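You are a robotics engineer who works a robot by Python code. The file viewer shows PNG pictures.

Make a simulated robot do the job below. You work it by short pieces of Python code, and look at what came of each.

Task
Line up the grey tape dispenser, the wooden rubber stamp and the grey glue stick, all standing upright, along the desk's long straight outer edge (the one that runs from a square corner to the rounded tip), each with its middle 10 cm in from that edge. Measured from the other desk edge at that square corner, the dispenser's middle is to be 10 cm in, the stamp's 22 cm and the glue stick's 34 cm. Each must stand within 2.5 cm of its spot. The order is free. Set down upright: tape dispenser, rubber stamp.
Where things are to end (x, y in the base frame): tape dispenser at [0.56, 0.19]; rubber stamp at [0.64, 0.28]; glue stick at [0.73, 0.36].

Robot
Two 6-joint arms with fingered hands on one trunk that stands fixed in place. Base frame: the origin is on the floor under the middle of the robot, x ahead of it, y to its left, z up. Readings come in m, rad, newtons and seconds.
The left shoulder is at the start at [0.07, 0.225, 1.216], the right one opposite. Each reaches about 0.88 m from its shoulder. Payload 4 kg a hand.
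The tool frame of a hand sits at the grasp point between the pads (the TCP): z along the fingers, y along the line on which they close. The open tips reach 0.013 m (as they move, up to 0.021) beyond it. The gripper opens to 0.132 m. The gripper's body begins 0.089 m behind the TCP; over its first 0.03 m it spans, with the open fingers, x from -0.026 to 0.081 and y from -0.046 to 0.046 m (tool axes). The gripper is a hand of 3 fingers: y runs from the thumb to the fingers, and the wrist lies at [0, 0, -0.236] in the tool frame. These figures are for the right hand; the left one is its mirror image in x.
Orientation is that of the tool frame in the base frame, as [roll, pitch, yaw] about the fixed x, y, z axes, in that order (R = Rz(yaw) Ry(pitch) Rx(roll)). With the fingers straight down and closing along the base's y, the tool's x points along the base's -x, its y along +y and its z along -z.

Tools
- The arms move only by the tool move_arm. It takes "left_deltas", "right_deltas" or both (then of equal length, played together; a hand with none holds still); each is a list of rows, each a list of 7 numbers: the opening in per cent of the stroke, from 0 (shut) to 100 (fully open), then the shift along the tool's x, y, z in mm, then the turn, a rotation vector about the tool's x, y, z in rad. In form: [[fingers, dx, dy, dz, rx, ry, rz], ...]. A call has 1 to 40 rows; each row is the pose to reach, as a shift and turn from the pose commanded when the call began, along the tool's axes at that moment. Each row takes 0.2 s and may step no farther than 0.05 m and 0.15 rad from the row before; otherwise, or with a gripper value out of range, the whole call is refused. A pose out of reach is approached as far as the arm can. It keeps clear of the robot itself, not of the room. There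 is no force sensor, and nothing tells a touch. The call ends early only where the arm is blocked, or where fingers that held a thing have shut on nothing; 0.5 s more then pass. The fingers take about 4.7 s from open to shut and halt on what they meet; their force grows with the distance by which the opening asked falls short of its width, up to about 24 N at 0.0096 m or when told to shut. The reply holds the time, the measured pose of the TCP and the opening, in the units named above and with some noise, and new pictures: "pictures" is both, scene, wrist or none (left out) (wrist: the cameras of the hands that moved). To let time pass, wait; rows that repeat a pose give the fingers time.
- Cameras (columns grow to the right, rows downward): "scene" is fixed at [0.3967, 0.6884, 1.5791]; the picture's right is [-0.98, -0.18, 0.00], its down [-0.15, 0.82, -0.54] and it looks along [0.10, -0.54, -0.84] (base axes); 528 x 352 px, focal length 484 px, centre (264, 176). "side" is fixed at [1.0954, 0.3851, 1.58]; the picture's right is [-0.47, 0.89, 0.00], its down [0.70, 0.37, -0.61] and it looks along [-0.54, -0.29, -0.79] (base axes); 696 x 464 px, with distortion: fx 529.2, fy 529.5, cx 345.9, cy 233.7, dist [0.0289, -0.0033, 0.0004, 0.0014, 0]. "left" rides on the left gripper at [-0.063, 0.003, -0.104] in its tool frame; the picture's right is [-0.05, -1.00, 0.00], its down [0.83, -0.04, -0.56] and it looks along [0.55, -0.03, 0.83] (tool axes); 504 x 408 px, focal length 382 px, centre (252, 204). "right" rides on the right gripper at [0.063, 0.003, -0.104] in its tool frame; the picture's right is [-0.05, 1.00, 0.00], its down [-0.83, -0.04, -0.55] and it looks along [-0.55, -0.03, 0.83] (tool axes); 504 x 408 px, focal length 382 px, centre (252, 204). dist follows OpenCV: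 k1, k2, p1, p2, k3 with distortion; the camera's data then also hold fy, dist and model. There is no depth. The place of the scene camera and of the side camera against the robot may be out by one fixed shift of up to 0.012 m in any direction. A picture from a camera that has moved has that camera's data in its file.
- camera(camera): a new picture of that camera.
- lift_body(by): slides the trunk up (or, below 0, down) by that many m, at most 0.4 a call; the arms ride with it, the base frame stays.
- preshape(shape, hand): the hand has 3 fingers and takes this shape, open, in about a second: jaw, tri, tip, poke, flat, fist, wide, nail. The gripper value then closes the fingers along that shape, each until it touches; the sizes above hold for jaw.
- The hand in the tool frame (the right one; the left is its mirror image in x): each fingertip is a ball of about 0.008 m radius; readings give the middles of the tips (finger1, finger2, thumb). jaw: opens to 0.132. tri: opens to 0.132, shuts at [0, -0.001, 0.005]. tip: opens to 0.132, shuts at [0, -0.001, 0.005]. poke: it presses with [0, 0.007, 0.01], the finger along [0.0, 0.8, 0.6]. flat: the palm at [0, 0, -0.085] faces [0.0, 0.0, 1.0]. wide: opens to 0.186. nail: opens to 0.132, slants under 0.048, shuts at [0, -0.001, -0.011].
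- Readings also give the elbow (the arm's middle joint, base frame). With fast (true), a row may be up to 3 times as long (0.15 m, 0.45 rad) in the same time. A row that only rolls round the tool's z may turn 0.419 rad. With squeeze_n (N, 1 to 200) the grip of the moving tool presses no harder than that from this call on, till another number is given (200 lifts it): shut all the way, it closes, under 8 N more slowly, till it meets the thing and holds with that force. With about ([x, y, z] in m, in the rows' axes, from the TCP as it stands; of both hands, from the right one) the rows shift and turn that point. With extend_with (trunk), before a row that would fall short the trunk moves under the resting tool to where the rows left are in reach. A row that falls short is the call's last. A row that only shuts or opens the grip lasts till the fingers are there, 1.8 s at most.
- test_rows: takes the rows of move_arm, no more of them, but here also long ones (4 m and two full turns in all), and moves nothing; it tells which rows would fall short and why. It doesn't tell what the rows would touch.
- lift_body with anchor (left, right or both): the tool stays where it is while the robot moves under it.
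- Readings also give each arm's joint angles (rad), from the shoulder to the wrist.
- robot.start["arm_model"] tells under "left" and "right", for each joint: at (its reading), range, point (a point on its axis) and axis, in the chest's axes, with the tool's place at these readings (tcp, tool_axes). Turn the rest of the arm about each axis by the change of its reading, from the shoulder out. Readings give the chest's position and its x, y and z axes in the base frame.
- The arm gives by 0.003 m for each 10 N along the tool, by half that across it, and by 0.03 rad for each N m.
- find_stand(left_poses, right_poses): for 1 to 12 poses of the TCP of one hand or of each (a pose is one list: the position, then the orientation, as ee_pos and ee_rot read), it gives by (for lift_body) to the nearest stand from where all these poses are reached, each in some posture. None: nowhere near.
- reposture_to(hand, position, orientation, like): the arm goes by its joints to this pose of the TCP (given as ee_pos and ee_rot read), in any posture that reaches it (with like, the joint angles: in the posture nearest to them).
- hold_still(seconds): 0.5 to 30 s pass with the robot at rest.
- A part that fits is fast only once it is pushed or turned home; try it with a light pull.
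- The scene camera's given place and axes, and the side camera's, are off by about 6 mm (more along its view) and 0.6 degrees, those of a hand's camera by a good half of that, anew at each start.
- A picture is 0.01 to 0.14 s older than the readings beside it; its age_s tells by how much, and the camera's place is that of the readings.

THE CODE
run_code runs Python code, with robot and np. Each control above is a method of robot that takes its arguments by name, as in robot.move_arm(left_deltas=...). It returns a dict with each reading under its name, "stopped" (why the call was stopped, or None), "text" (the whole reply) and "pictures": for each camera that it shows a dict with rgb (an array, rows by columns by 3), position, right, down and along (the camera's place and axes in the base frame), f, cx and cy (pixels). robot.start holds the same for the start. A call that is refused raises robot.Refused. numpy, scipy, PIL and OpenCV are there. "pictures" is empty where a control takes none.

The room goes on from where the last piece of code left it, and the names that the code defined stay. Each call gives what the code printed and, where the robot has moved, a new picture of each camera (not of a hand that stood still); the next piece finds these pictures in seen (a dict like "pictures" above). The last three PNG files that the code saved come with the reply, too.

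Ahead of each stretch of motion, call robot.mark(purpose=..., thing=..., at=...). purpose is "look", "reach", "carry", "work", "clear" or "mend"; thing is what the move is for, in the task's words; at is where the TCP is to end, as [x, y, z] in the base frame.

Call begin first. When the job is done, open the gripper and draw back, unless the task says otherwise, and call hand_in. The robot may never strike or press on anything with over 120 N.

Request:
begin()

```text
The code runs in /workdir/runs/start0.
time: 0.0
left_ee_pos: [0.6599, 0.2254, 0.9385]
left_ee_rot: [-3.141, -0.001, -3.141]
left_finger_gap: 0.1318
left_shape: jaw
left_fingertips: [[-0.0126, 0.0738, 0.0052], [0.0112, 0.0736, 0.0046], [0.0001, -0.0756, 0.0039]]
left_joint angles: [2.1, 0.0, 0.0, 1.169, 0.0, -0.913, 1.571]
left_elbow: [0.3653, 0.2226, 1.3551]
right_ee_pos: [0.6581, -0.2247, 0.9391]
right_ee_rot: [-3.14, -0.002, -3.14]
right_finger_gap: 0.1321
right_shape: jaw
right_fingertips: [[0.0125, 0.0744, 0.0045], [-0.0118, 0.0741, 0.0057], [0.0007, -0.075, 0.0041]]
right_joint angles: [2.103, 0.0, 0.0, 1.171, 0.0, -0.915, -1.571]
right_elbow: [0.3649, -0.225, 1.3518]
trunk travel left (down, up): [-0.749, 0.091]
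chest position: [0.0239, 0.0002, 1.2144]
chest axes: [[0.9998, 0.0, -0.0193], [0.0, 1.0, 0.0], [0.0193, 0.0, 0.9998]]
at 0 s; pictures: scene, right, left, side
```

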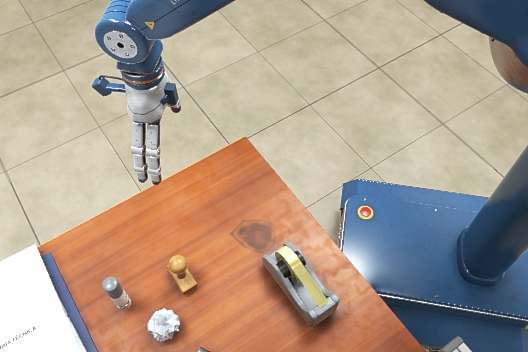

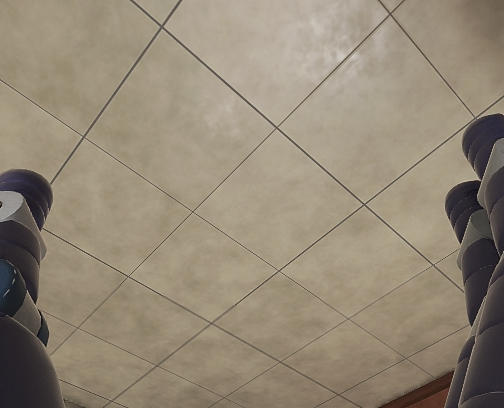

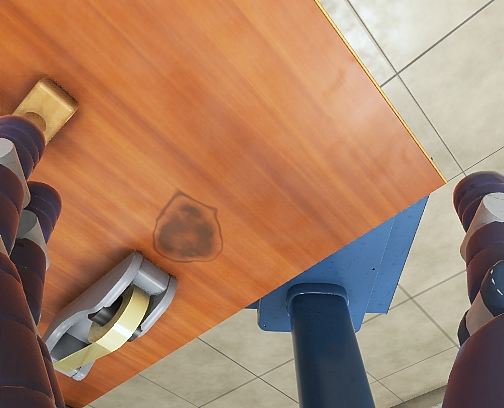

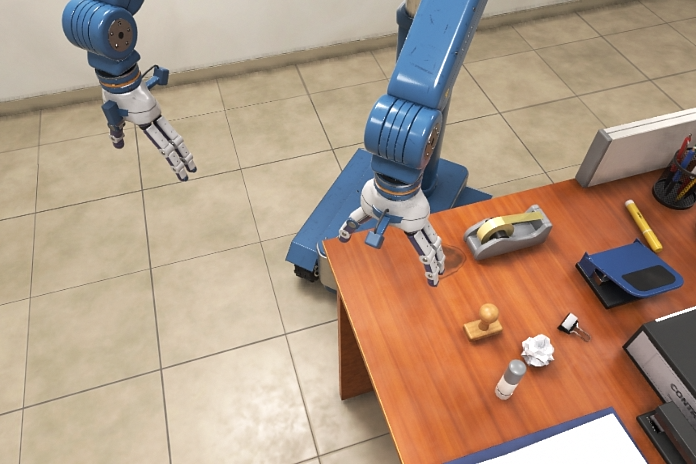

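```python
from PIL import Image
import cv2
S=robot.start
print(S.keys())
for k,p in S['pictures'].items():
    print(k,{a:(b if a!='rgb' else b.shape) for a,b in p.items()})
print(S['arm_model'])
def save(p,name,box=None,s=3):
    im=Image.fromarray(p['rgb'])
    if box: im=im.crop(box)
    im=im.resize((int(im.width*s),int(im.height*s)),Image.BICUBIC); im.save(name)
P=S['pictures']
save(P['scene'],'a.png',(60,120,380,352),4)
save(P['side'],'b.png',(310,180,630,420),4)
save(P['left'],'c.png',None,2.5)
```

```text
dict_keys(['stopped', 'text', 'time', 'left_ee_pos', 'left_ee_rot', 'left_finger_gap', 'left_shape', 'left_fingertips', 'left_joint angles', 'left_elbow', 'right_ee_pos', 'right_ee_rot', 'right_finger_gap', 'right_shape', 'right_fingertips', 'right_joint angles', 'right_elbow', 'trunk travel left (down, up)', 'chest position', 'chest axes', 'pictures', 'arm_model'])
scene {'position': array([0.3967, 0.6884, 1.5791]), 'right': array([-0.9831, -0.183 ,  0.    ]), 'down': array([-0.1535,  0.8248, -0.5442]), 'along': array([ 0.0996, -0.5351, -0.8389]), 'f': 483.6, 'cx': 264.0, 'cy': 176.0, 'age_s': 0.116, 'rgb': (352, 528, 3)}
right {'position': array([ 0.5972, -0.2201,  1.0432]), 'right': array([5.110e-02, 9.987e-01, 7.000e-04]), 'down': array([ 0.832 , -0.0429,  0.5531]), 'along': array([ 0.5524, -0.0276, -0.8331]), 'f': 382.3, 'cx': 252.0, 'cy': 204.0, 'age_s': 0.138, 'rgb': (408, 504, 3)}
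left {'position': array([0.7228, 0.2284, 1.0406]), 'right': array([ 5.170e-02, -9.987e-01,  5.000e-04]), 'down': array([-0.8293, -0.0427,  0.5572]), 'along': array([-0.5564, -0.0292, -0.8304]), 'f': 382.3, 'cx': 252.0, 'cy': 204.0, 'age_s': 0.118, 'rgb': (408, 504, 3)}
side {'position': array([1.0954, 0.3851, 1.58  ]), 'right': array([-0.4655,  0.8851,  0.    ]), 'down': array([ 0.6984,  0.3673, -0.6143]), 'along': array([-0.5437, -0.2859, -0.7891]), 'f': 529.2, 'cx': 345.9, 'cy': 233.7, 'fy': 529.5, 'dist': array([ 0.0289, -0.0033,  0.0004,  0.0014,  0.    ]), 'model': 'radial', 'age_s': 0.131, 'rgb': (464, 696, 3)}
{'left': {'at': [2.10033, 0.0, 0.0, 1.16955, 0.00052, -0.91368, 1.57027], 'range': [[-1.15192, 2.96706], [-0.40143, 2.56563], [0.0, 0.0], [0.03491, 2.51327], [-2.86234, 2.86234], [-2.00713, 2.00713], [-3.00197, 3.00197]], 'point': [[0.0465, 0.155, 0.0013], [0.0465, 0.225, 0.0013], [0.129, 0.225, 0.0518], [0.3373, 0.225, 0.1441], [0.4374, 0.225, 0.1094], [0.613, 0.225, -0.0161], [0.615, 0.225, -0.0711]], 'axis': [[0.0, -1.0, 0.0], [-0.5218, 0.0, 0.8531], [0.0, 0.0, 0.0], [0.0, 1.0, 0.0], [-0.8135, 0.0, 0.5815], [0.0003, -1.0, 0.0004], [-0.0366, 0.0004, 0.9993]], 'slides': [False, False, False, False, False, False, False], 'tcp': [0.6216, 0.2249, -0.2523], 'tool_axes': [[-0.9993, 0.0003, -0.0366], [0.0003, 1.0, -0.0004], [0.0366, -0.0004, -0.9993]]}, 'right': {'at': [2.10295, 0.0, 0.0, 1.17059, 0.00052, -0.9149, -1.57132], 'range': [[-1.15192, 2.96706], [-0.40143, 2.56563], [0.0, 0.0], [0.03491, 2.51327], [-2.86234, 2.86234], [-2.00713, 2.00713], [-3.00197, 3.00197]], 'point': [[0.0465, -0.155, 0.0013], [0.0465, -0.225, 0.0013], [0.1289, -0.225, 0.052], [0.3369, -0.225, 0.1448], [0.4371, -0.225, 0.1103], [0.6128, -0.225, -0.015], [0.6149, -0.225, -0.07]], 'axis':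 [[0.0, -1.0, 0.0], [0.5239, 0.0, -0.8518], [0.0, 0.0, 0.0], [-0.0001, 1.0, 0.0], [0.8143, 0.0, -0.5804], [-0.0002, -1.0, -0.0004], [0.0367, 0.0004, -0.9993]], 'slides': [False, False, False, False, False, False, False], 'tcp': [0.6215, -0.2249, -0.2512], 'tool_axes': [[-0.9993, -0.0002, -0.0367], [-0.0002, 1.0, 0.0004], [0.0367, 0.0004, -0.9993]]}}
at 0 s; pictures: a.png, b.png, c.png
```

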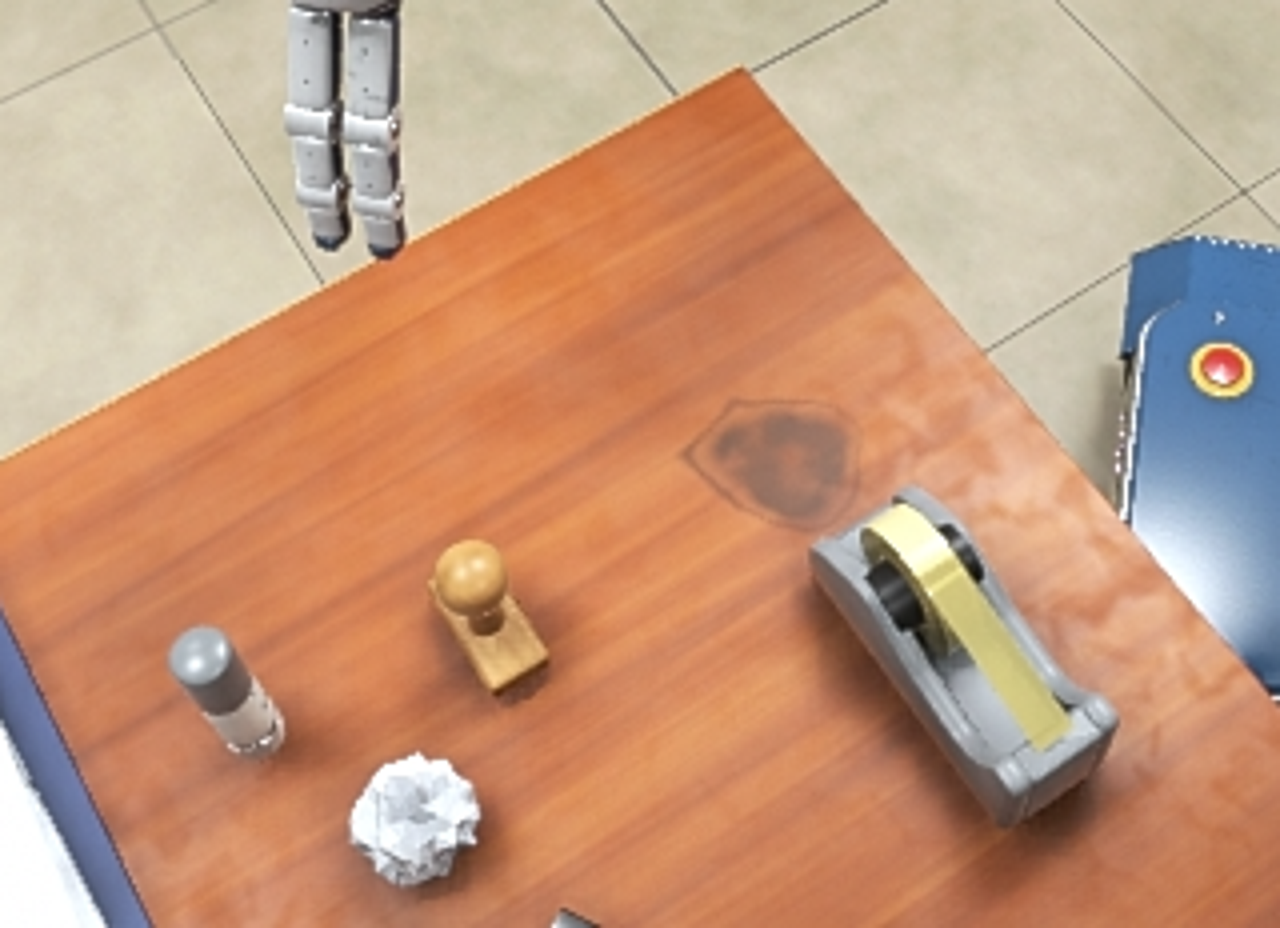

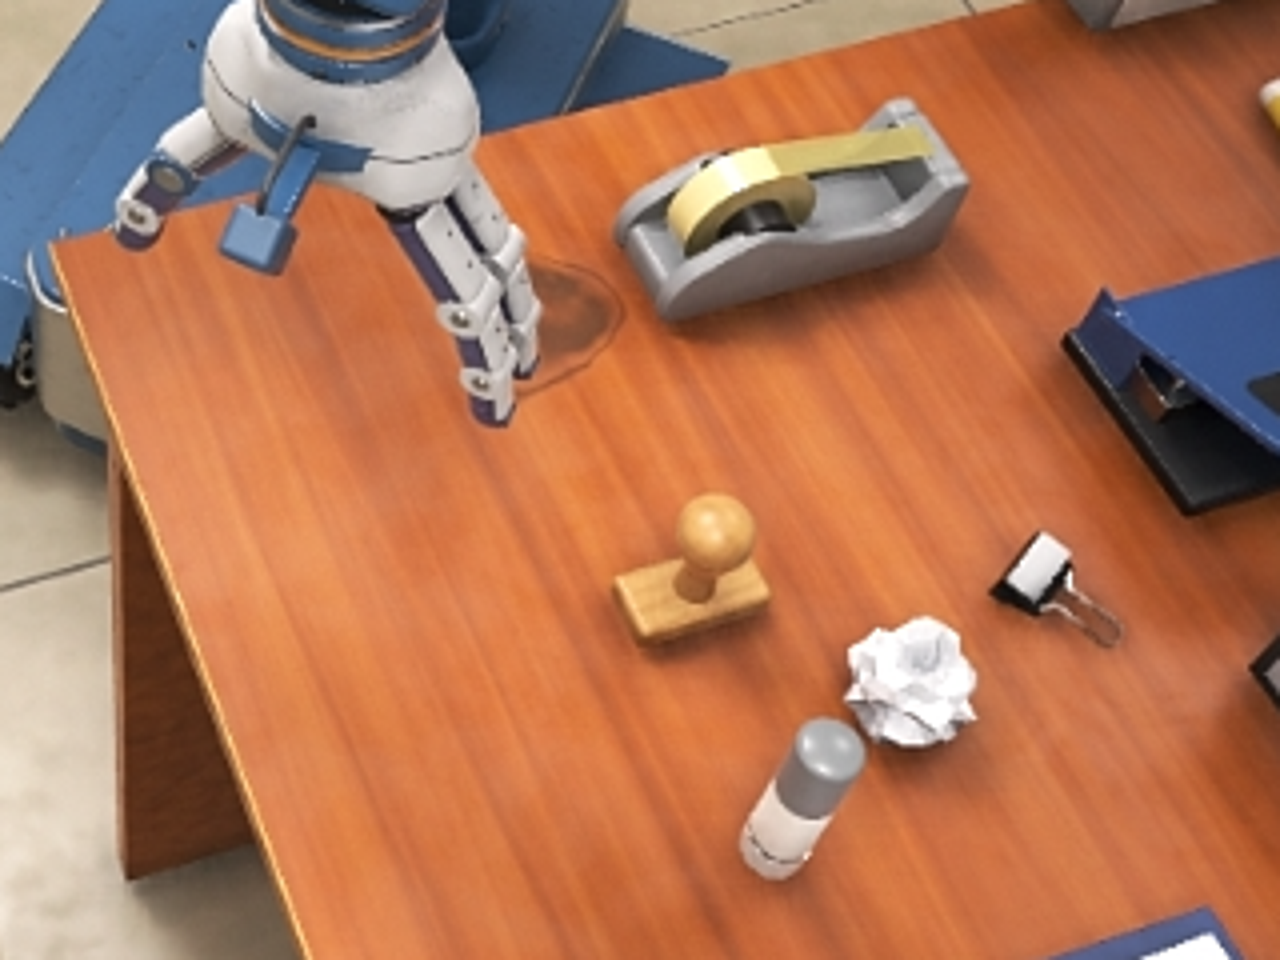

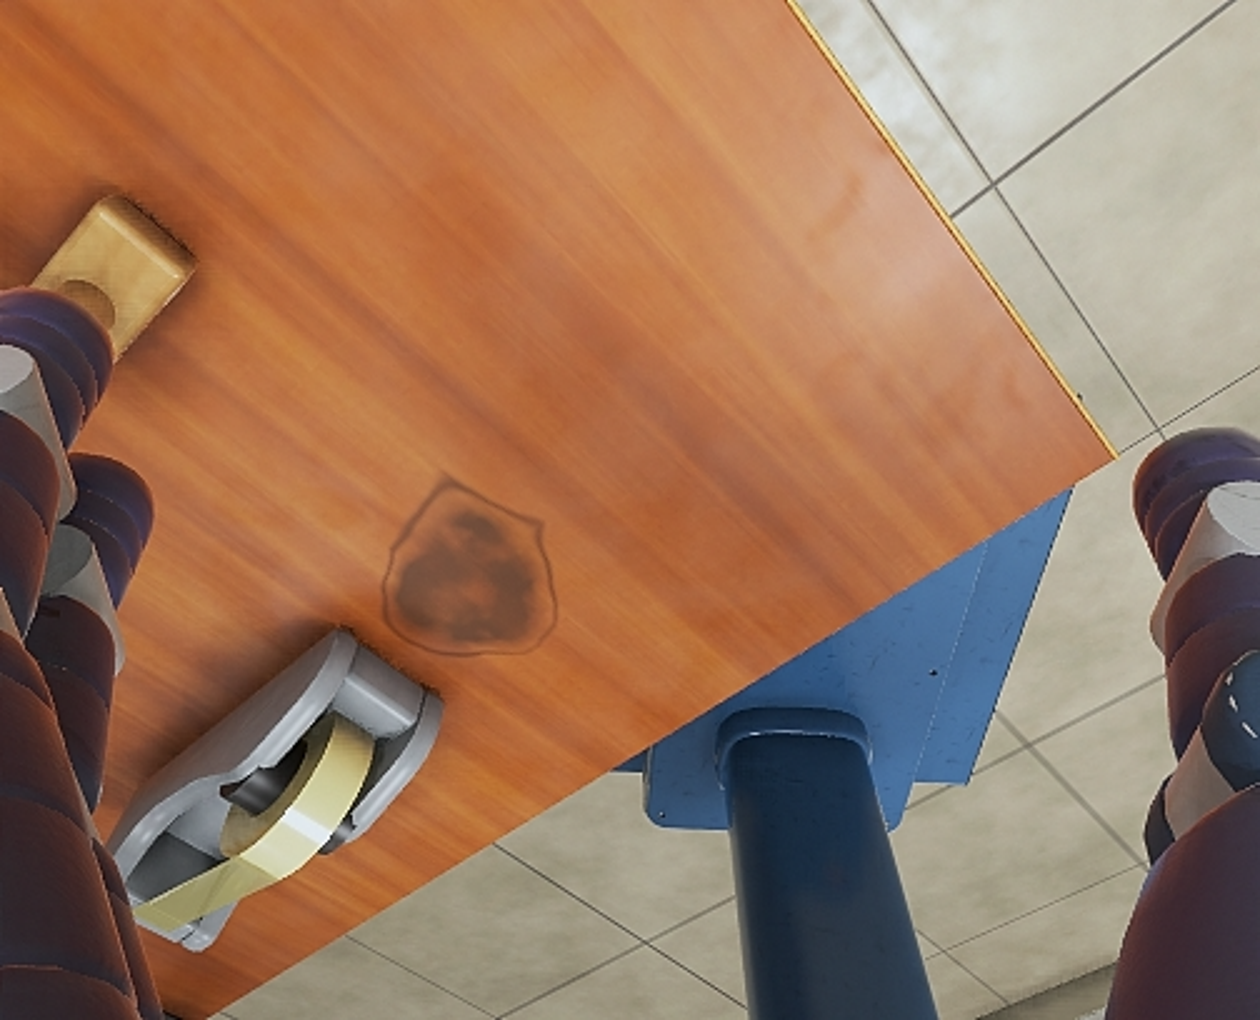

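```python
def ray(p,uv):
    u,v=uv
    if 'dist' in p:
        K=np.array([[p['f'],0,p['cx']],[0,p['fy'],p['cy']],[0,0,1]])
        x,y=cv2.undistortPoints(np.array([[[u,v]]],float),K,p['dist'])[0,0]
    else: x,y=(u-p['cx'])/p['f'],(v-p['cy'])/p['f']
    d=p['along']+x*p['right']+y*p['down']
    return np.array(p['position']),d/np.linalg.norm(d)
def proj(p,X):
    d=np.array(X)-p['position']; x,y,z=d@p['right'],d@p['down'],d@p['along']
    if 'dist' in p:
        K=np.array([[p['f'],0,p['cx']],[0,p['fy'],p['cy']],[0,0,1]])
        return cv2.projectPoints(np.array([[x,y,z]]),np.zeros(3),np.zeros(3),K,p['dist'])[0][0,0]
    return np.array([p['cx']+p['f']*x/z,p['cy']+p['f']*y/z])
def tri(obs):
    A=np.zeros((3,3));b=np.zeros(3);rs=[ray(p,uv) for p,uv in obs]
    for o,d in rs:
        M=np.eye(3)-np.outer(d,d);A+=M;b+=M@o
    X=np.linalg.solve(A,b)
    return X.round(4),[round(float(np.linalg.norm(np.cross(X-o,d))),4) for o,d in rs]
def onz(p,uv,z):
    o,d=ray(p,uv);return (o+d*(z-o[2])/d[2]).round(4)
sc=lambda x,y:(P['scene'],(60+x/4,120+y/4))
sd=lambda x,y:(P['side'],(310+x/4,180+y/4))
lf=lambda x,y:(P['left'],(x/2.5,y/2.5))
F={'corner':[sc(743,66),sd(50,243),lf(1117,458)],
'stain':[sc(682,456),lf(447,476)],
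'knob':[sc(472,577),sd(716,532)],
'gluetop':[sc(200,655),sd(831,748)],
'ball':[sc(415,820),sd(912,683)],
'stampc1':[sc(497,689),sd(769,595)],
'stampc2':[sc(430,584),sd(615,580),lf(193,268)],
'stampc3':[sd(640,634),lf(110,200)],
'tape end1':[sc(1040,750),sd(933,153),lf(135,912)],
'tape end2':[sc(1071,723),sd(918,128),lf(170,931)],
'dispc':[sc(812,552),sd(668,303),lf(345,632)],
'dispc2':[sc(915,488),sd(617,222),lf(440,702)],
}
for k,o in F.items():
    print(k,tri(o), tri(o[:2]) if len(o)>2 else '')
for z in (0.72,0.74,0.75,0.76):
    print(z,[onz(*o,z) for o in F['corner']])
```

```text
corner (array([0.5544, 0.048 , 0.738 ]), [0.008, 0.0016, 0.0068]) (array([0.5541, 0.0505, 0.7354]), [0.0046, 0.0046])
stain (array([0.5336, 0.2899, 0.7358]), [0.0041, 0.0041]) 
knob (array([0.5993, 0.3944, 0.8038]), [0.0032, 0.0032]) 
gluetop (array([0.688 , 0.4596, 0.8378]), [0.0027, 0.0027]) 
ball (array([0.6033, 0.4885, 0.763 ]), [0.003, 0.003]) 
stampc1 (array([0.5867, 0.4246, 0.7547]), [0.0032, 0.0032]) 
stampc2 (array([0.6188, 0.3681, 0.7541]), [0.0213, 0.0111, 0.0114]) (array([0.6234, 0.375 , 0.7661]), [0.0152, 0.0152])
stampc3 (array([0.632 , 0.3782, 0.7564]), [0.0022, 0.0022]) 
tape end1 (array([0.3497, 0.42  , 0.7988]), [0.0061, 0.0029, 0.0037]) (array([0.3507, 0.4211, 0.7972]), [0.0044, 0.0044])
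tape end2 (array([0.3387, 0.408 , 0.8002]), [0.0052, 0.0013, 0.0041]) (array([0.3401, 0.4095, 0.7996]), [0.0032, 0.0032])
dispc (array([0.4609, 0.3328, 0.7504]), [0.005, 0.0054, 0.0039]) (array([0.4621, 0.3361, 0.7575]), [0.0039, 0.0039])
dispc2 (array([0.4216, 0.2944, 0.7486]), [0.0014, 0.0033, 0.0023]) (array([0.4217, 0.2955, 0.7524]), [0.0018, 0.0018])
0.72 [array([0.5581, 0.0444, 0.72  ]), array([0.5412, 0.0398, 0.72  ]), array([0.5421, 0.0288, 0.72  ])]
0.74 [array([0.5543, 0.0594, 0.74  ]), array([0.5541, 0.0478, 0.74  ]), array([0.5534, 0.0412, 0.74  ])]
0.75 [array([0.5524, 0.0669, 0.75  ]), array([0.5605, 0.0518, 0.75  ]), array([0.559 , 0.0475, 0.75  ])]
0.76 [array([0.5506, 0.0744, 0.76  ]), array([0.5669, 0.0558, 0.76  ]), array([0.5647, 0.0537, 0.76  ])]
at 0 s; pictures: none, as the robot has not moved
```

```python
def avg(cam,n=5):
    ps=[robot.camera(camera=cam)['pictures'][cam] for i in range(n)]
    p=dict(ps[-1]);p['rgb']=np.mean([q['rgb'] for q in ps],0).round().astype(np.uint8)
    for k in ('position','right','down','along'): p[k]=np.mean([q[k] for q in ps],0)
    return p
A={c:avg(c) for c in ('scene','side','left')}
from PIL import ImageDraw
def grid(p,box,s,name=None,step=10,pts=None):
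    im=Image.fromarray(p['rgb']).crop(box); im=im.resize((im.width*s,im.height*s),Image.BICUBIC)
    d=ImageDraw.Draw(im)
    for x in range((box[0]//step+1)*step,box[2],step):
        d.line([((x-box[0])*s,0),((x-box[0])*s,8)],fill=(0,255,255)); d.text(((x-box[0])*s+2,8),str(x),fill=(0,255,255))
    for y in range((box[1]//step+1)*step,box[3],step):
        d.line([(0,(y-box[1])*s),(8,(y-box[1])*s)],fill=(0,255,255)); d.text((10,(y-box[1])*s-5),str(y),fill=(0,255,255))
    if pts is not None:
        for X in pts:
            u,v=proj(p,X);u=(u-box[0])*s;v=(v-box[1])*s
            d.ellipse([u-2,v-2,u+2,v+2],fill=(0,255,0))
    if name: im.save(name)
    return im
from scipy.spatial.transform import Rotation as Ro
def tips(r,h):
    R=Ro.from_euler('xyz',r[h+'_ee_rot']).as_matrix()
    return np.array(r[h+'_ee_pos'])+np.array(r[h+'_fingertips'])@R.T
TL,TR=tips(S,'left'),tips(S,'right')
print(TL,TR, A['left']['position'],A['left']['along'])
grid(A['scene'],(110,120,270,220),8,'a.png',pts=TL)
grid(A['side'],(310,200,470,300),8,'b.png',pts=TL)
grid(A['side'],(90,110,220,200),8,'c.png',pts=TR)
```

```text
[[0.67245101 0.29920436 0.93324367]
 [0.64865175 0.29899061 0.93386758]
 [0.65984095 0.14979765 0.93464491]] [[ 0.64547232 -0.15032728  0.93450652]
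 [ 0.66977032 -0.15059049  0.9332584 ]
 [ 0.6575115  -0.29970747  0.93512086]] [0.7228 0.2284 1.0406] [-0.5564 -0.0292 -0.8304]
at 0 s; pictures: a.png, b.png, c.png
```

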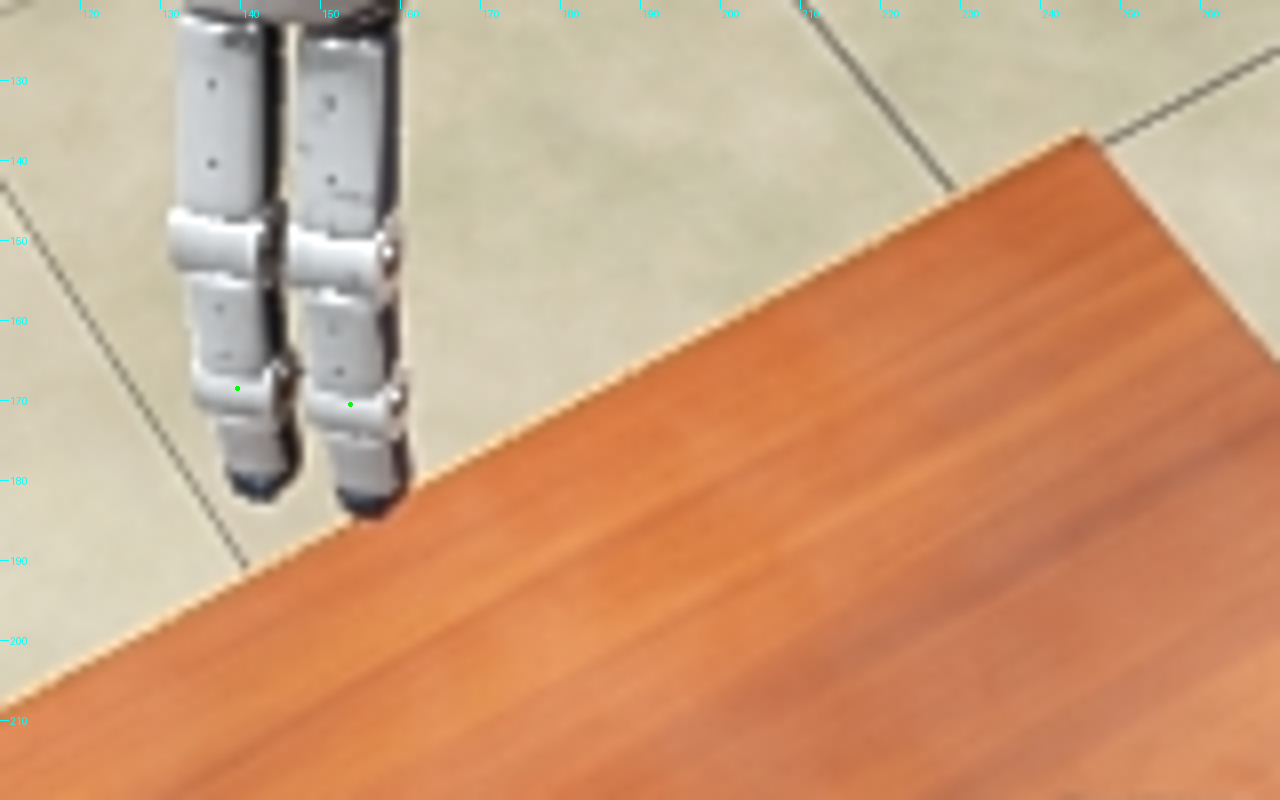

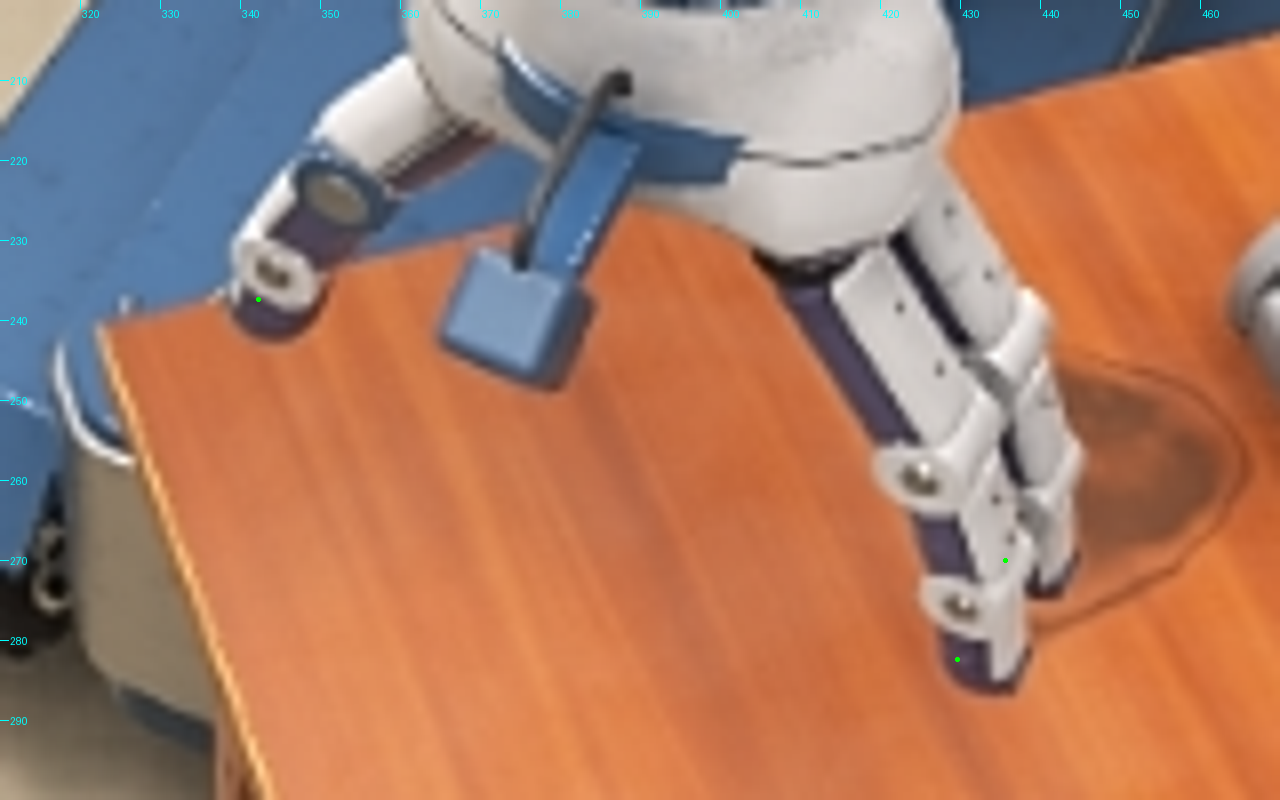

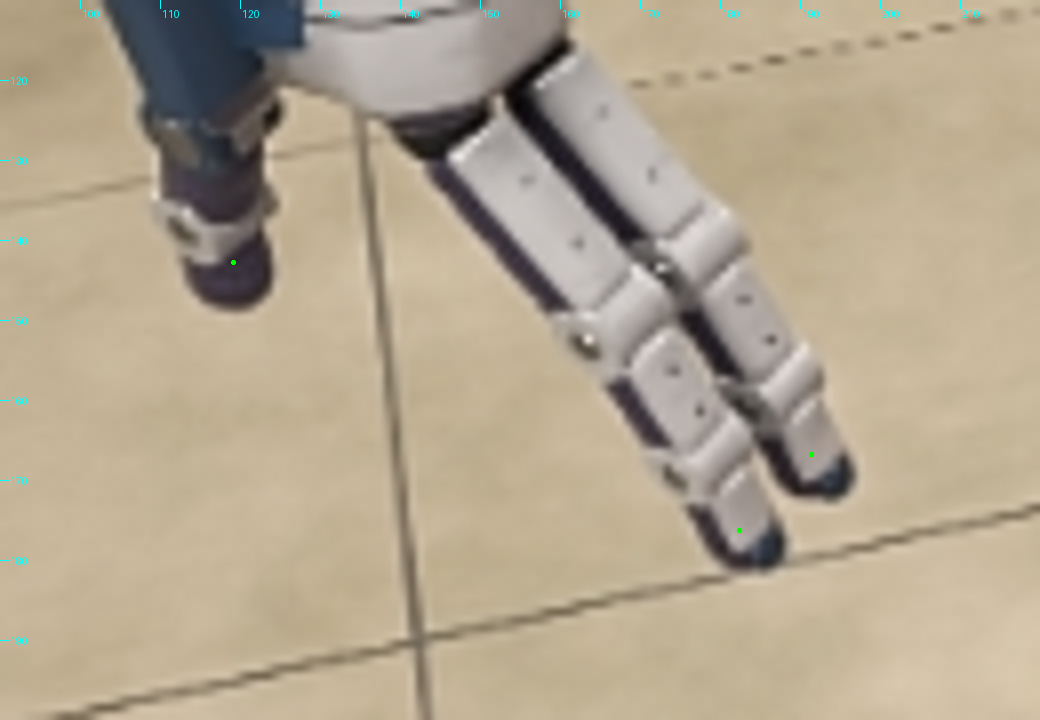

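```python
grid(A['scene'],(90,230,230,350),9,'a.png')
grid(A['side'],(455,295,595,410),9,'b.png')
im1=grid(A['scene'],(225,210,350,335),7); im2=grid(A['side'],(435,180,560,305),7)
im=Image.new('RGB',(1750,875));im.paste(im1,(0,0));im.paste(im2,(875,0));im.save('c.png')
```

```text
at 0 s; pictures: a.png, b.png, c.png
```

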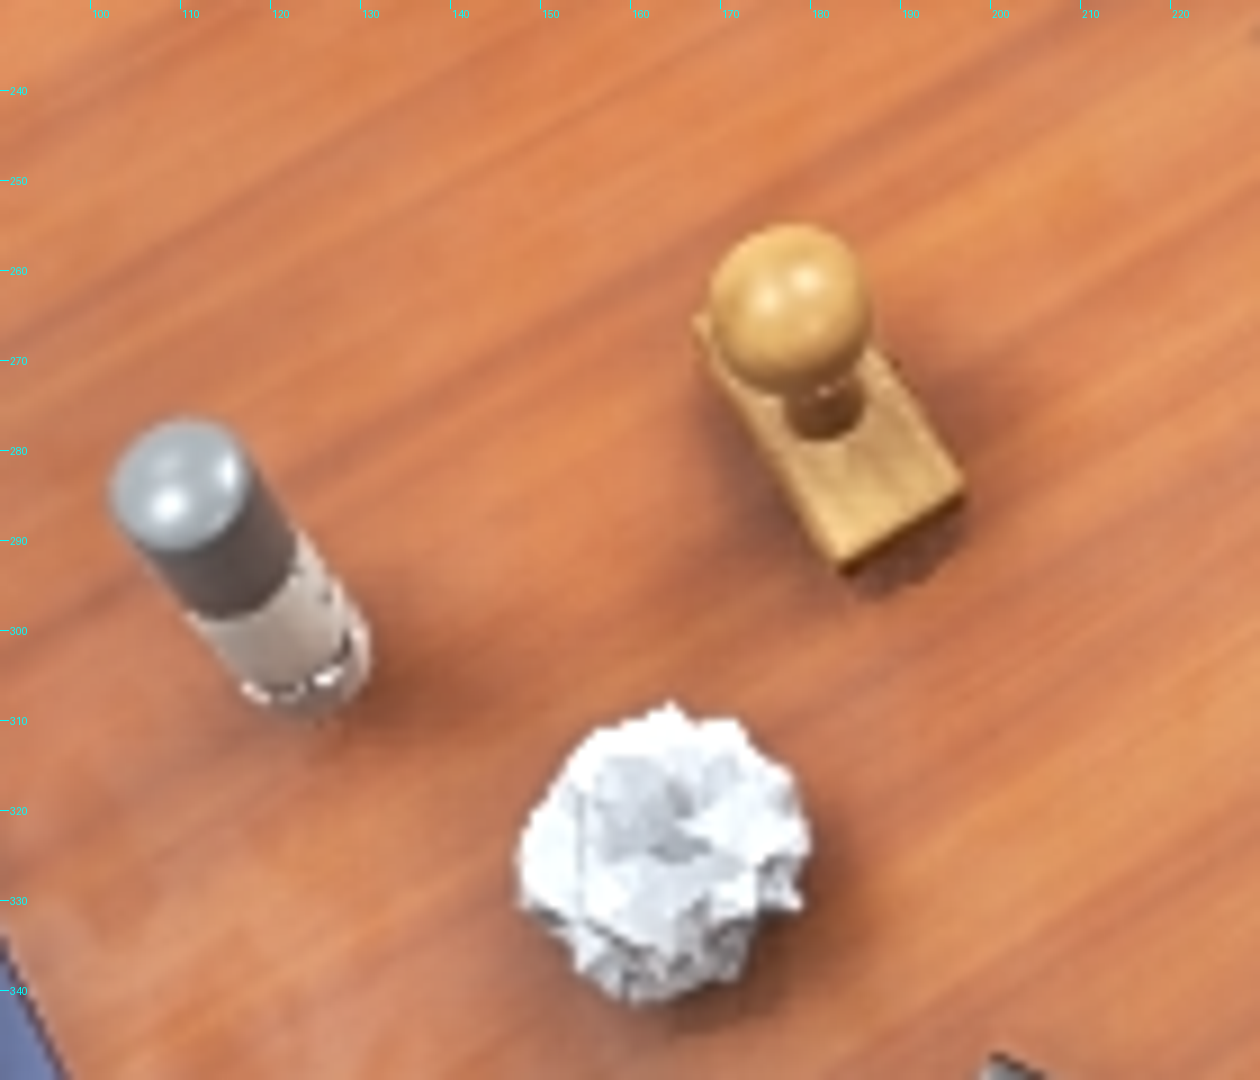

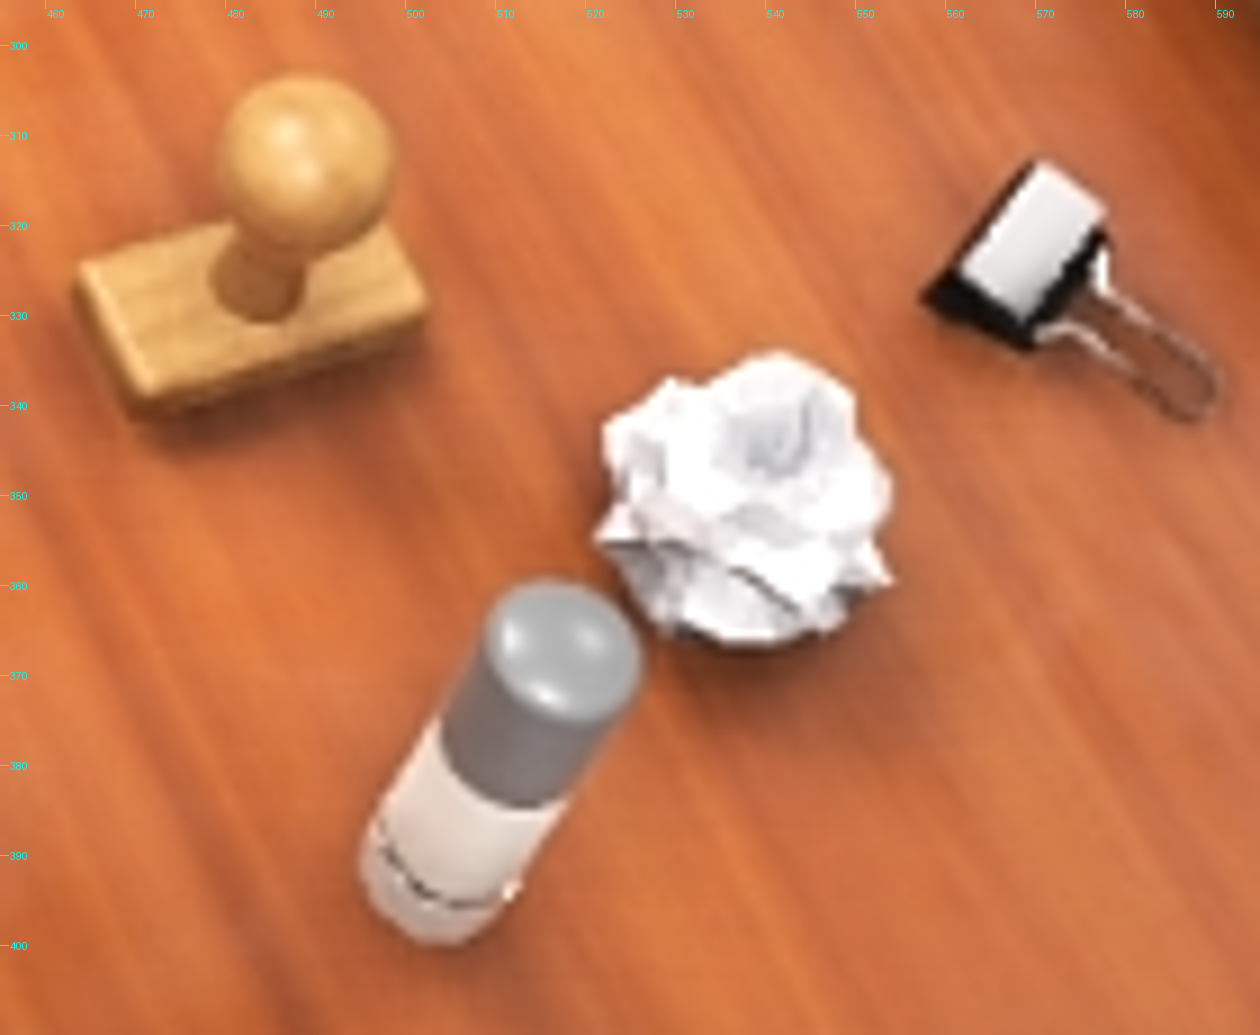

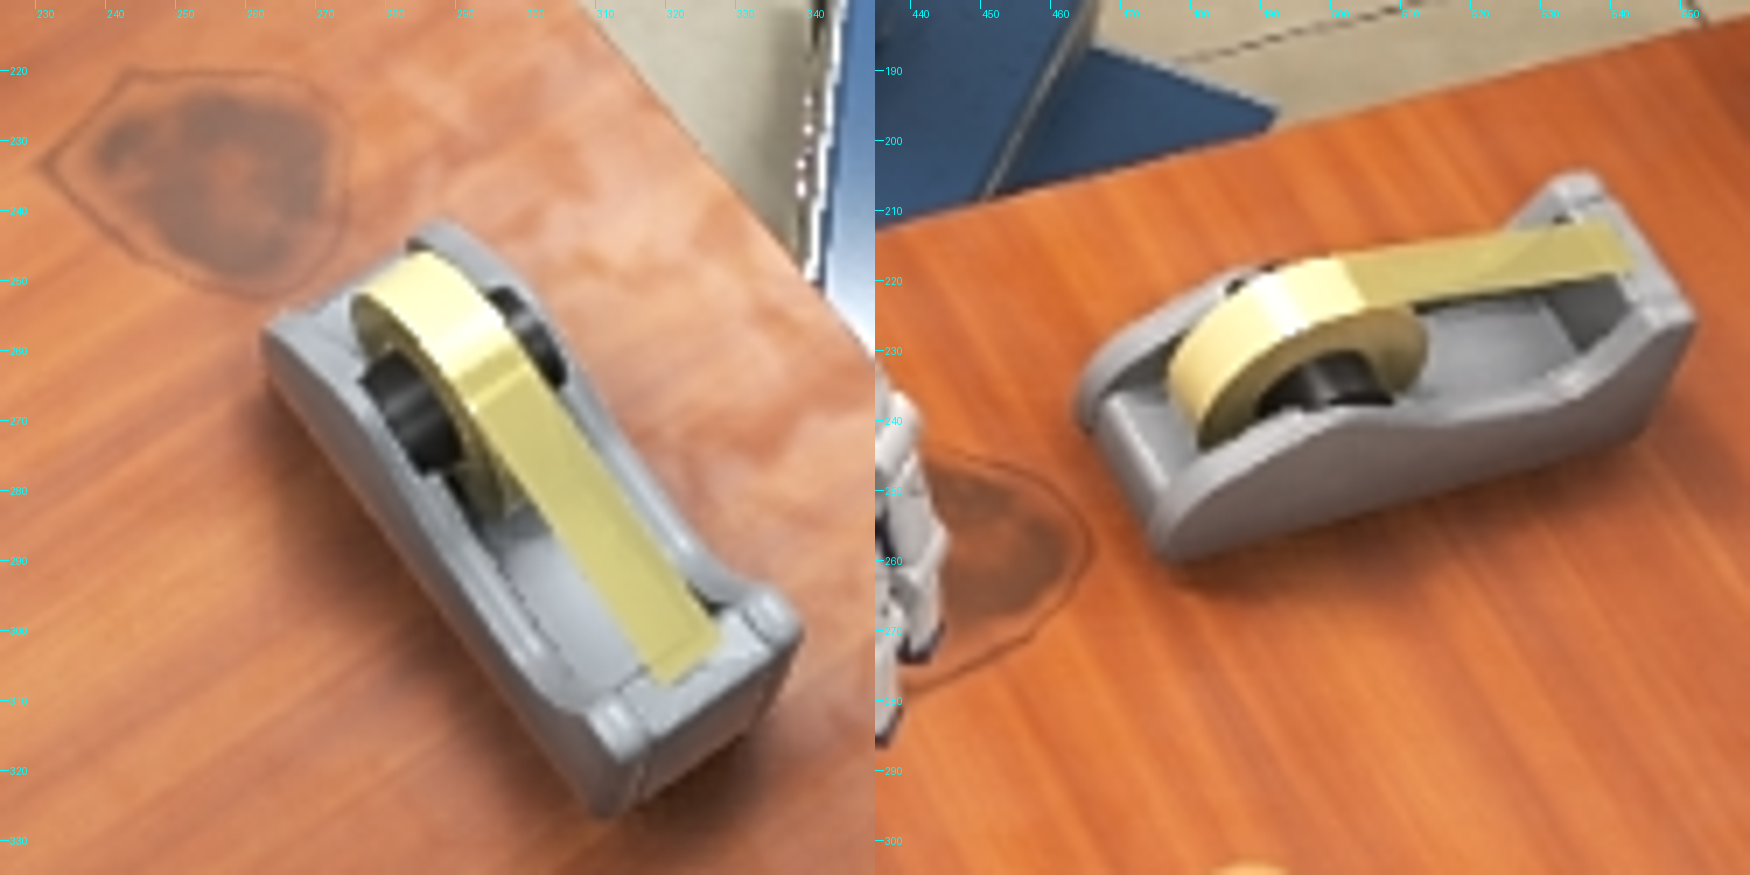

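```python
from scipy.optimize import least_squares
a9=lambda x,y:('scene',(90+x/9,230+y/9)); b9=lambda x,y:('side',(455+x/9,295+y/9))
c7=lambda x,y:('scene',(225+x/7,210+y/7)); d7=lambda x,y:('side',(435+(x-875)/7,180+y/7))
l_=lambda x,y:('left',(x/2.5,y/2.5))
a8=lambda x,y:('scene',(110+x/8,120+y/8)); b8=lambda x,y:('side',(310+x/8,200+y/8)); c8=lambda x,y:('side',(90+x/8,110+y/8))
FE={'corner':[a8(1085,128),b8(98,325),l_(1118,458)],
'stain':[c7(38,168),l_(447,476)],'stain2':[c7(125,69),l_(543,523)],
'knob':[a9(790,308),b9(308,163)],'gluetop':[a9(179,484),b9(564,649)],
'ball':[a9(663,855),b9(748,503)],
'st_a':[a9(842,566),b9(427,300)],'st_b':[a9(695,320),b9(145,396),l_(108,198)],'st_c':[b9(80,268),l_(192,268)],
'te1':[c7(665,686),d7(1633,270),l_(135,912)],'te2':[c7(722,637),d7(1603,220),l_(170,931)],
'tr1':[c7(474,407),d7(1368,306)],'tr2':[c7(526,368),d7(1342,258)],
}
KN=[(a8(259,463),TL[0]),(a8(370,481),TL[1]),(b8(988,655),TL[0]),(b8(1036,558),TL[1]),(b8(277,298),TL[2]),
    (c8(749,536),TR[1]),(c8(819,463),TR[0]),(c8(229,268),TR[2])]
# edge points
E1=[('scene',(60+0/4,120+459/4)),a8(0,707),a8(640,368),('side',(310+302/4,180+955/4)),b8(266,795),l_(786,0),l_(950,222)]
E2=[c7(585,0),c7(870,355),d7(875,234),d7(1750,14),l_(205,1018),l_(650,750)]
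cams=['scene','side','left']
def corr(p,x):
    q=dict(p);R=Ro.from_rotvec(x[3:6]).as_matrix()
    q['position']=p['position']+x[:3]
    for k in('right','down','along'):q[k]=R@p[k]
    return q
keys=list(FE)
X0=np.concatenate([tri([(A[c],uv) for c,uv in FE[k]])[0] for k in keys])
def res(x):
    C={c:corr(A[c],x[6*i:6*i+6]) for i,c in enumerate(cams)}
    sh=x[18:21];ang=x[21];X=dict(zip(keys,x[22:].reshape(-1,3)))
    r=[(x[0:3]-sh)/.005,x[3:6]/.008,(x[6:9]-sh)/.005,x[9:12]/.008,x[12:15]/.0025,x[15:18]/.005,sh/.006]
    for k in keys:
        for c,uv in FE[k]: r.append((proj(C[c],X[k])-uv)/(1.5 if (k=='ball' or c=='left') else 0.6))
    for (c,uv),Y in KN: r.append((proj(C[c],Y)-uv)/1.0)
    z=X['corner'][2]
    r.append(np.array([X['stain'][2]-z,X['stain2'][2]-z])/.0005)
    u=np.array([np.cos(ang),np.sin(ang),0]);v=np.array([-u[1],u[0],0])
    def oz(p,uv):
        o,d=ray(p,uv);return o+d*(z-o[2])/d[2]
    r.append([(oz(C[c],uv)-X['corner'])@v/.0015 for c,uv in E1]);r.append([(oz(C[c],uv)-X['corner'])@u/.0015 for c,uv in E2])
    return np.concatenate(r)
sol=least_squares(res,np.r_[np.zeros(21),.78,X0],x_scale=0.01)
x=sol.x;print(sol.cost,x[:21].reshape(-1,3).round(4),np.degrees(x[21]))
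XX=dict(zip(keys,x[22:].reshape(-1,3)))
for k in keys:print(k,XX[k].round(4))
CX={c:x[6*i:6*i+6].copy() for i,c in enumerate(cams)}
C={c:corr(A[c],CX[c]) for c in cams}
ang=x[21];U=np.array([np.cos(ang),np.sin(ang),0]);V=np.array([-U[1],U[0],0])
for d in(.1,.22,.34):print(XX['corner']+U*d+V*.1)
print(np.sqrt(np.diag(np.linalg.inv(sol.jac.T@sol.jac)))[22:40].round(4))
```

```text
14.573838860964514 [[ 0.0032 -0.0108  0.0032]
 [-0.0036 -0.0047  0.0018]
 [ 0.0027 -0.007  -0.0056]
 [-0.0021  0.0027 -0.0075]
 [ 0.0008  0.0009  0.0006]
 [ 0.0016 -0.004   0.0011]
 [ 0.0022 -0.0066 -0.0009]] 44.699439323137874
corner [0.5614 0.0487 0.7512]
stain [0.5422 0.2849 0.7512]
stain2 [0.5247 0.2508 0.7513]
knob [0.607  0.3865 0.8134]
gluetop [0.6952 0.4503 0.8457]
ball [0.6111 0.4792 0.7713]
st_a [0.5947 0.4168 0.7653]
st_b [0.6381 0.3747 0.7652]
st_c [0.6177 0.3558 0.7632]
te1 [0.3599 0.4139 0.8055]
te2 [0.3484 0.4013 0.8075]
tr1 [0.4134 0.3562 0.8135]
tr2 [0.4026 0.3452 0.8159]
[0.56214106 0.19007235 0.751221  ]
[0.64743782 0.27447888 0.751221  ]
[0.73273459 0.35888541 0.751221  ]
[0.0016 0.0014 0.0024 0.0016 0.0014 0.0024 0.0017 0.0015 0.0024 0.0013
 0.0013 0.0023 0.0013 0.0013 0.0021 0.0023 0.0022 0.0045]
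at 0 s; pictures: none, as the robot has not moved
```

```python
ZD=0.751
def uvd(X): d=np.array(X)-XX['corner'];return np.array([d@U,d@V,X[2]-ZD]).round(4)
def W(u,v,h): X=XX['corner']+u*U+v*V;X[2]=ZD+h;return X
for n,(c,uv) in {'side near-left bottom':d7(1170,562),'side near-right bottom':d7(1640,440),'scene bottom':c7(600,820),'scene b2':c7(750,724),'scene b3':c7(268,388),'left':l_(342,626),'left2':l_(432,690)}.items():
    print(n,uvd(onz(C[c],uv,ZD)))
for n,o in {'top1':[c7(625,755),d7(1690,315)],'top2':[c7(797,628),d7(1585,175)],'valley':[c7(520,655),d7(1550,395)],'hump':[c7(365,410),d7(1310,415),l_(235,775)]}.items():
    X,e=tri([(C[c],uv) for c,uv in o]);print(n,uvd(X),e)
for k in keys:print(k,uvd(XX[k]))
def boxpts(u0,u1,v0,v1,h0,h1,n=12):
    L=[]
    for t in np.linspace(0,1,n):
        for h in(h0,h1):
            for u in(u0,u1):L.append(W(u,v0+t*(v1-v0),h))
            for v in(v0,v1):L.append(W(u0+t*(u1-u0),v,h))
    return L
B=boxpts(.072,.130,.268,.416,0,.035)
ims=[grid(C['scene'],(245,225,355,335),6,pts=B),grid(C['side'],(450,180,560,290),6,pts=B),grid(C['left'],(25,230,190,395),4,pts=B)]
im=Image.new('RGB',(1980,660))
for i,j in enumerate(ims):im.paste(j,(660*i,0))
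im.save('a.png')
```

```text
side near-left bottom [0.1328 0.2674 0.    ]
side near-right bottom [0.1338 0.4094 0.    ]
scene bottom [0.132  0.4077 0.    ]
scene b2 [0.0871 0.4096 0.    ]
scene b3 [0.1362 0.2692 0.    ]
left [0.133  0.2649 0.    ]
left2 [0.0859 0.2644 0.    ]
top1 [0.1308 0.4087 0.0521] [0.0003, 0.0003]
top2 [0.0789 0.4074 0.0522] [0.0, 0.0]
valley [0.1324 0.3718 0.0337] [0.0004, 0.0004]
hump [0.1315 0.3029 0.0506] [0.0021, 0.0048, 0.0036]
corner [0.     0.     0.0002]
stain [0.1525 0.1815 0.0002]
stain2 [0.1161 0.1695 0.0003]
knob [0.2701 0.208  0.0624]
gluetop [0.3776 0.1914 0.0947]
ball [0.3381 0.2711 0.0203]
st_a [0.2826 0.2383 0.0143]
st_b [0.2839 0.1778 0.0142]
st_c [0.2561 0.1787 0.0122]
te1 [0.1137 0.4014 0.0545]
te2 [0.0967 0.4005 0.0565]
tr1 [0.1112 0.3227 0.0625]
tr2 [0.0957 0.3224 0.0649]
at 0 s; pictures: a.png
```

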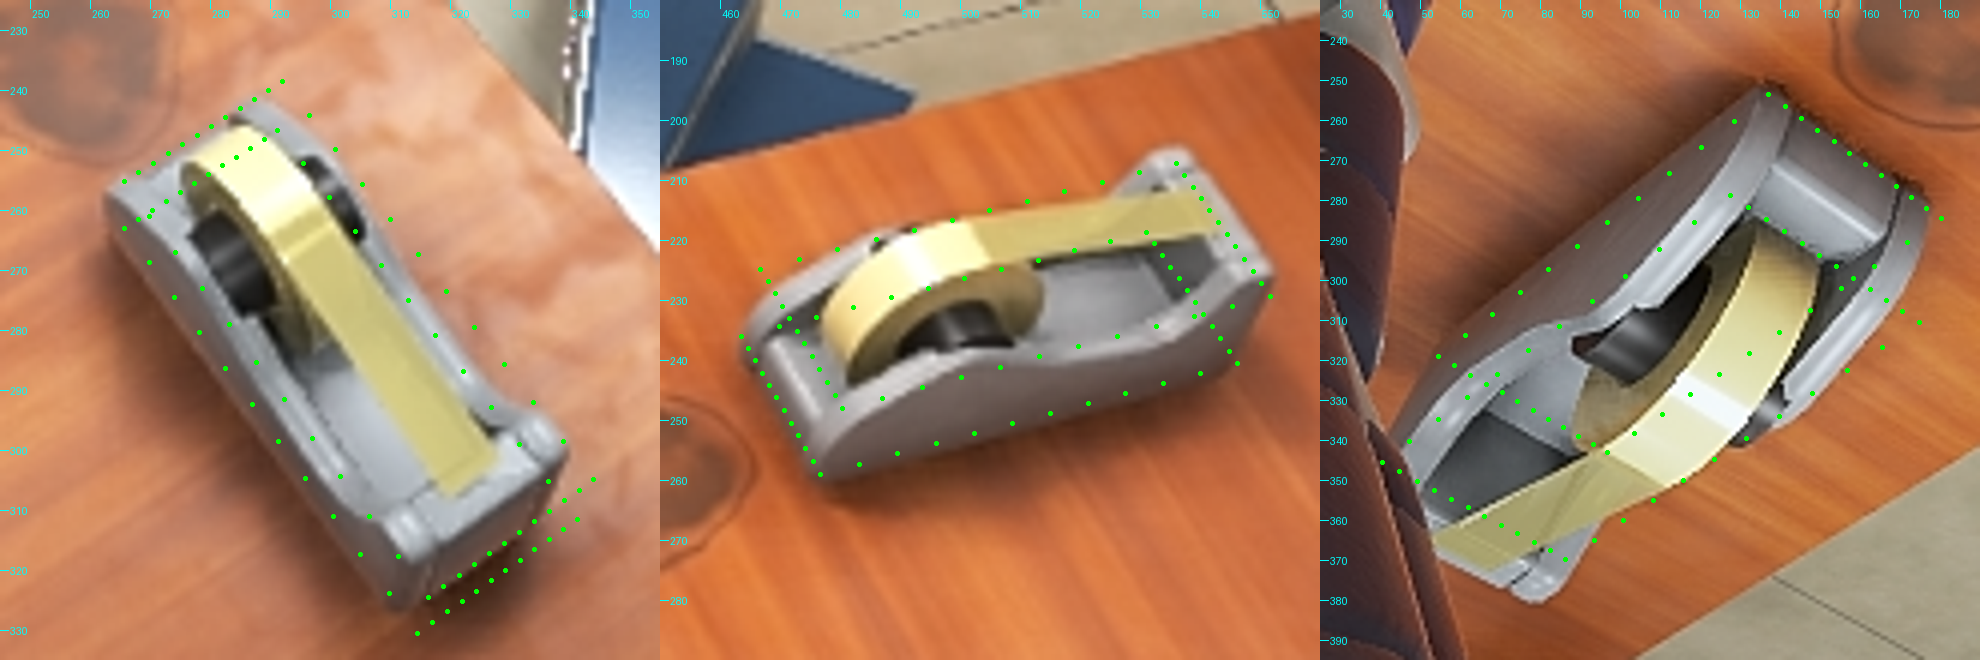

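```python
from scipy.spatial.transform import Slerp
R0=Ro.from_euler('xyz',[np.pi,0,np.pi])
def ori(yaw,tilt=0): # yaw: deg from the start heading; tilt: fingers lean outward
    return Ro.from_euler('z',yaw,degrees=True)*Ro.from_euler('y',-tilt,degrees=True)*R0
cmd={'p':np.array([0.6593,0.2252,0.9385]),'R':R0}
def row(g,p,R):
    return [float(g)]+list(cmd['R'].inv().apply(np.array(p)-cmd['p'])*1000)+list((cmd['R'].inv()*R).as_rotvec())
print(ori(15,15).as_matrix().round(2))
for t in (0,8,12,16,20):
    r=robot.test_rows(left_deltas=[row(50,[.695,.45,.885],ori(15,t)),row(50,[.695,.45,.83],ori(15,t)),row(50,[.731,.36,.85],ori(10,t)),row(50,[.731,.36,.83],ori(10,t))])
    print(t,r['text'])
    print(robot.find_stand(left_poses=[[.695,.45,.83]+list(ori(15,t).as_euler('xyz')),[.731,.36,.83]+list(ori(10,t).as_euler('xyz'))])['text'])
for n,uv in {'clip1':(445,463),'clip2':(612,407),'binder':(624,347),'punch':(607,308),'punch2':(576,266),'box':(583,186)}.items():print(n,onz(C['side'],uv,ZD),uvd(onz(C['side'],uv,ZD)))
```

```text
[[-0.93 -0.26  0.25]
 [-0.25  0.97  0.07]
 [-0.26  0.   -0.97]]
0 left hand would fall short: row 1, 2, 3, 4 (row 1: the arm is stretched; short by 0.054 m and 0.052 rad; no clear posture reaches the last pose from here; it does with the tool turned by [0.087, -0.524, 0.0] rad about the base axes; with extend_with the robot looks for a place from which the rows are in reach)
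left fingertips at the last pose, as now bent (base frame): [[0.729, 0.435, 0.826], [0.705, 0.43, 0.826], [0.743, 0.286, 0.827]]
by: None
8 left hand would fall short: row 2, 3, 4 (row 2: the arm is stretched; short by 0.01 m and 0.0 rad; the last pose is in reach with the trunk moved by -0.1 m; with extend_with the robot looks for a place from which the rows are in reach)
left fingertips at the last pose, as now bent (base frame): [[0.729, 0.435, 0.827], [0.706, 0.431, 0.824], [0.743, 0.286, 0.827]]
by: None
12 every row is in reach
left fingertips at the last pose, as now bent (base frame): [[0.73, 0.435, 0.828], [0.707, 0.431, 0.823], [0.744, 0.286, 0.827]]
by: None
16 every row is in reach
left fingertips at the last pose, as now bent (base frame): [[0.73, 0.435, 0.829], [0.707, 0.431, 0.823], [0.744, 0.286, 0.827]]
by: None
20 every row is in reach
left fingertips at the last pose, as now bent (base frame): [[0.73, 0.435, 0.83], [0.708, 0.431, 0.822], [0.744, 0.286, 0.827]]
by: -0.1
clip1 [0.838  0.4068 0.751 ] [0.4485 0.06   0.    ]
clip2 [0.6396 0.6072 0.751 ] [0.4485 0.342  0.    ]
binder [0.5255 0.6065 0.751 ] [0.3669 0.4218 0.    ]
punch [0.4616 0.5677 0.751 ] [0.2942 0.4391 0.    ]
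punch2 [0.3955 0.4999 0.751 ] [0.1995 0.4374 0.    ]
box [0.1819 0.4673 0.751 ] [0.0247 0.5645 0.    ]
at 0 s; pictures: scene, side
```

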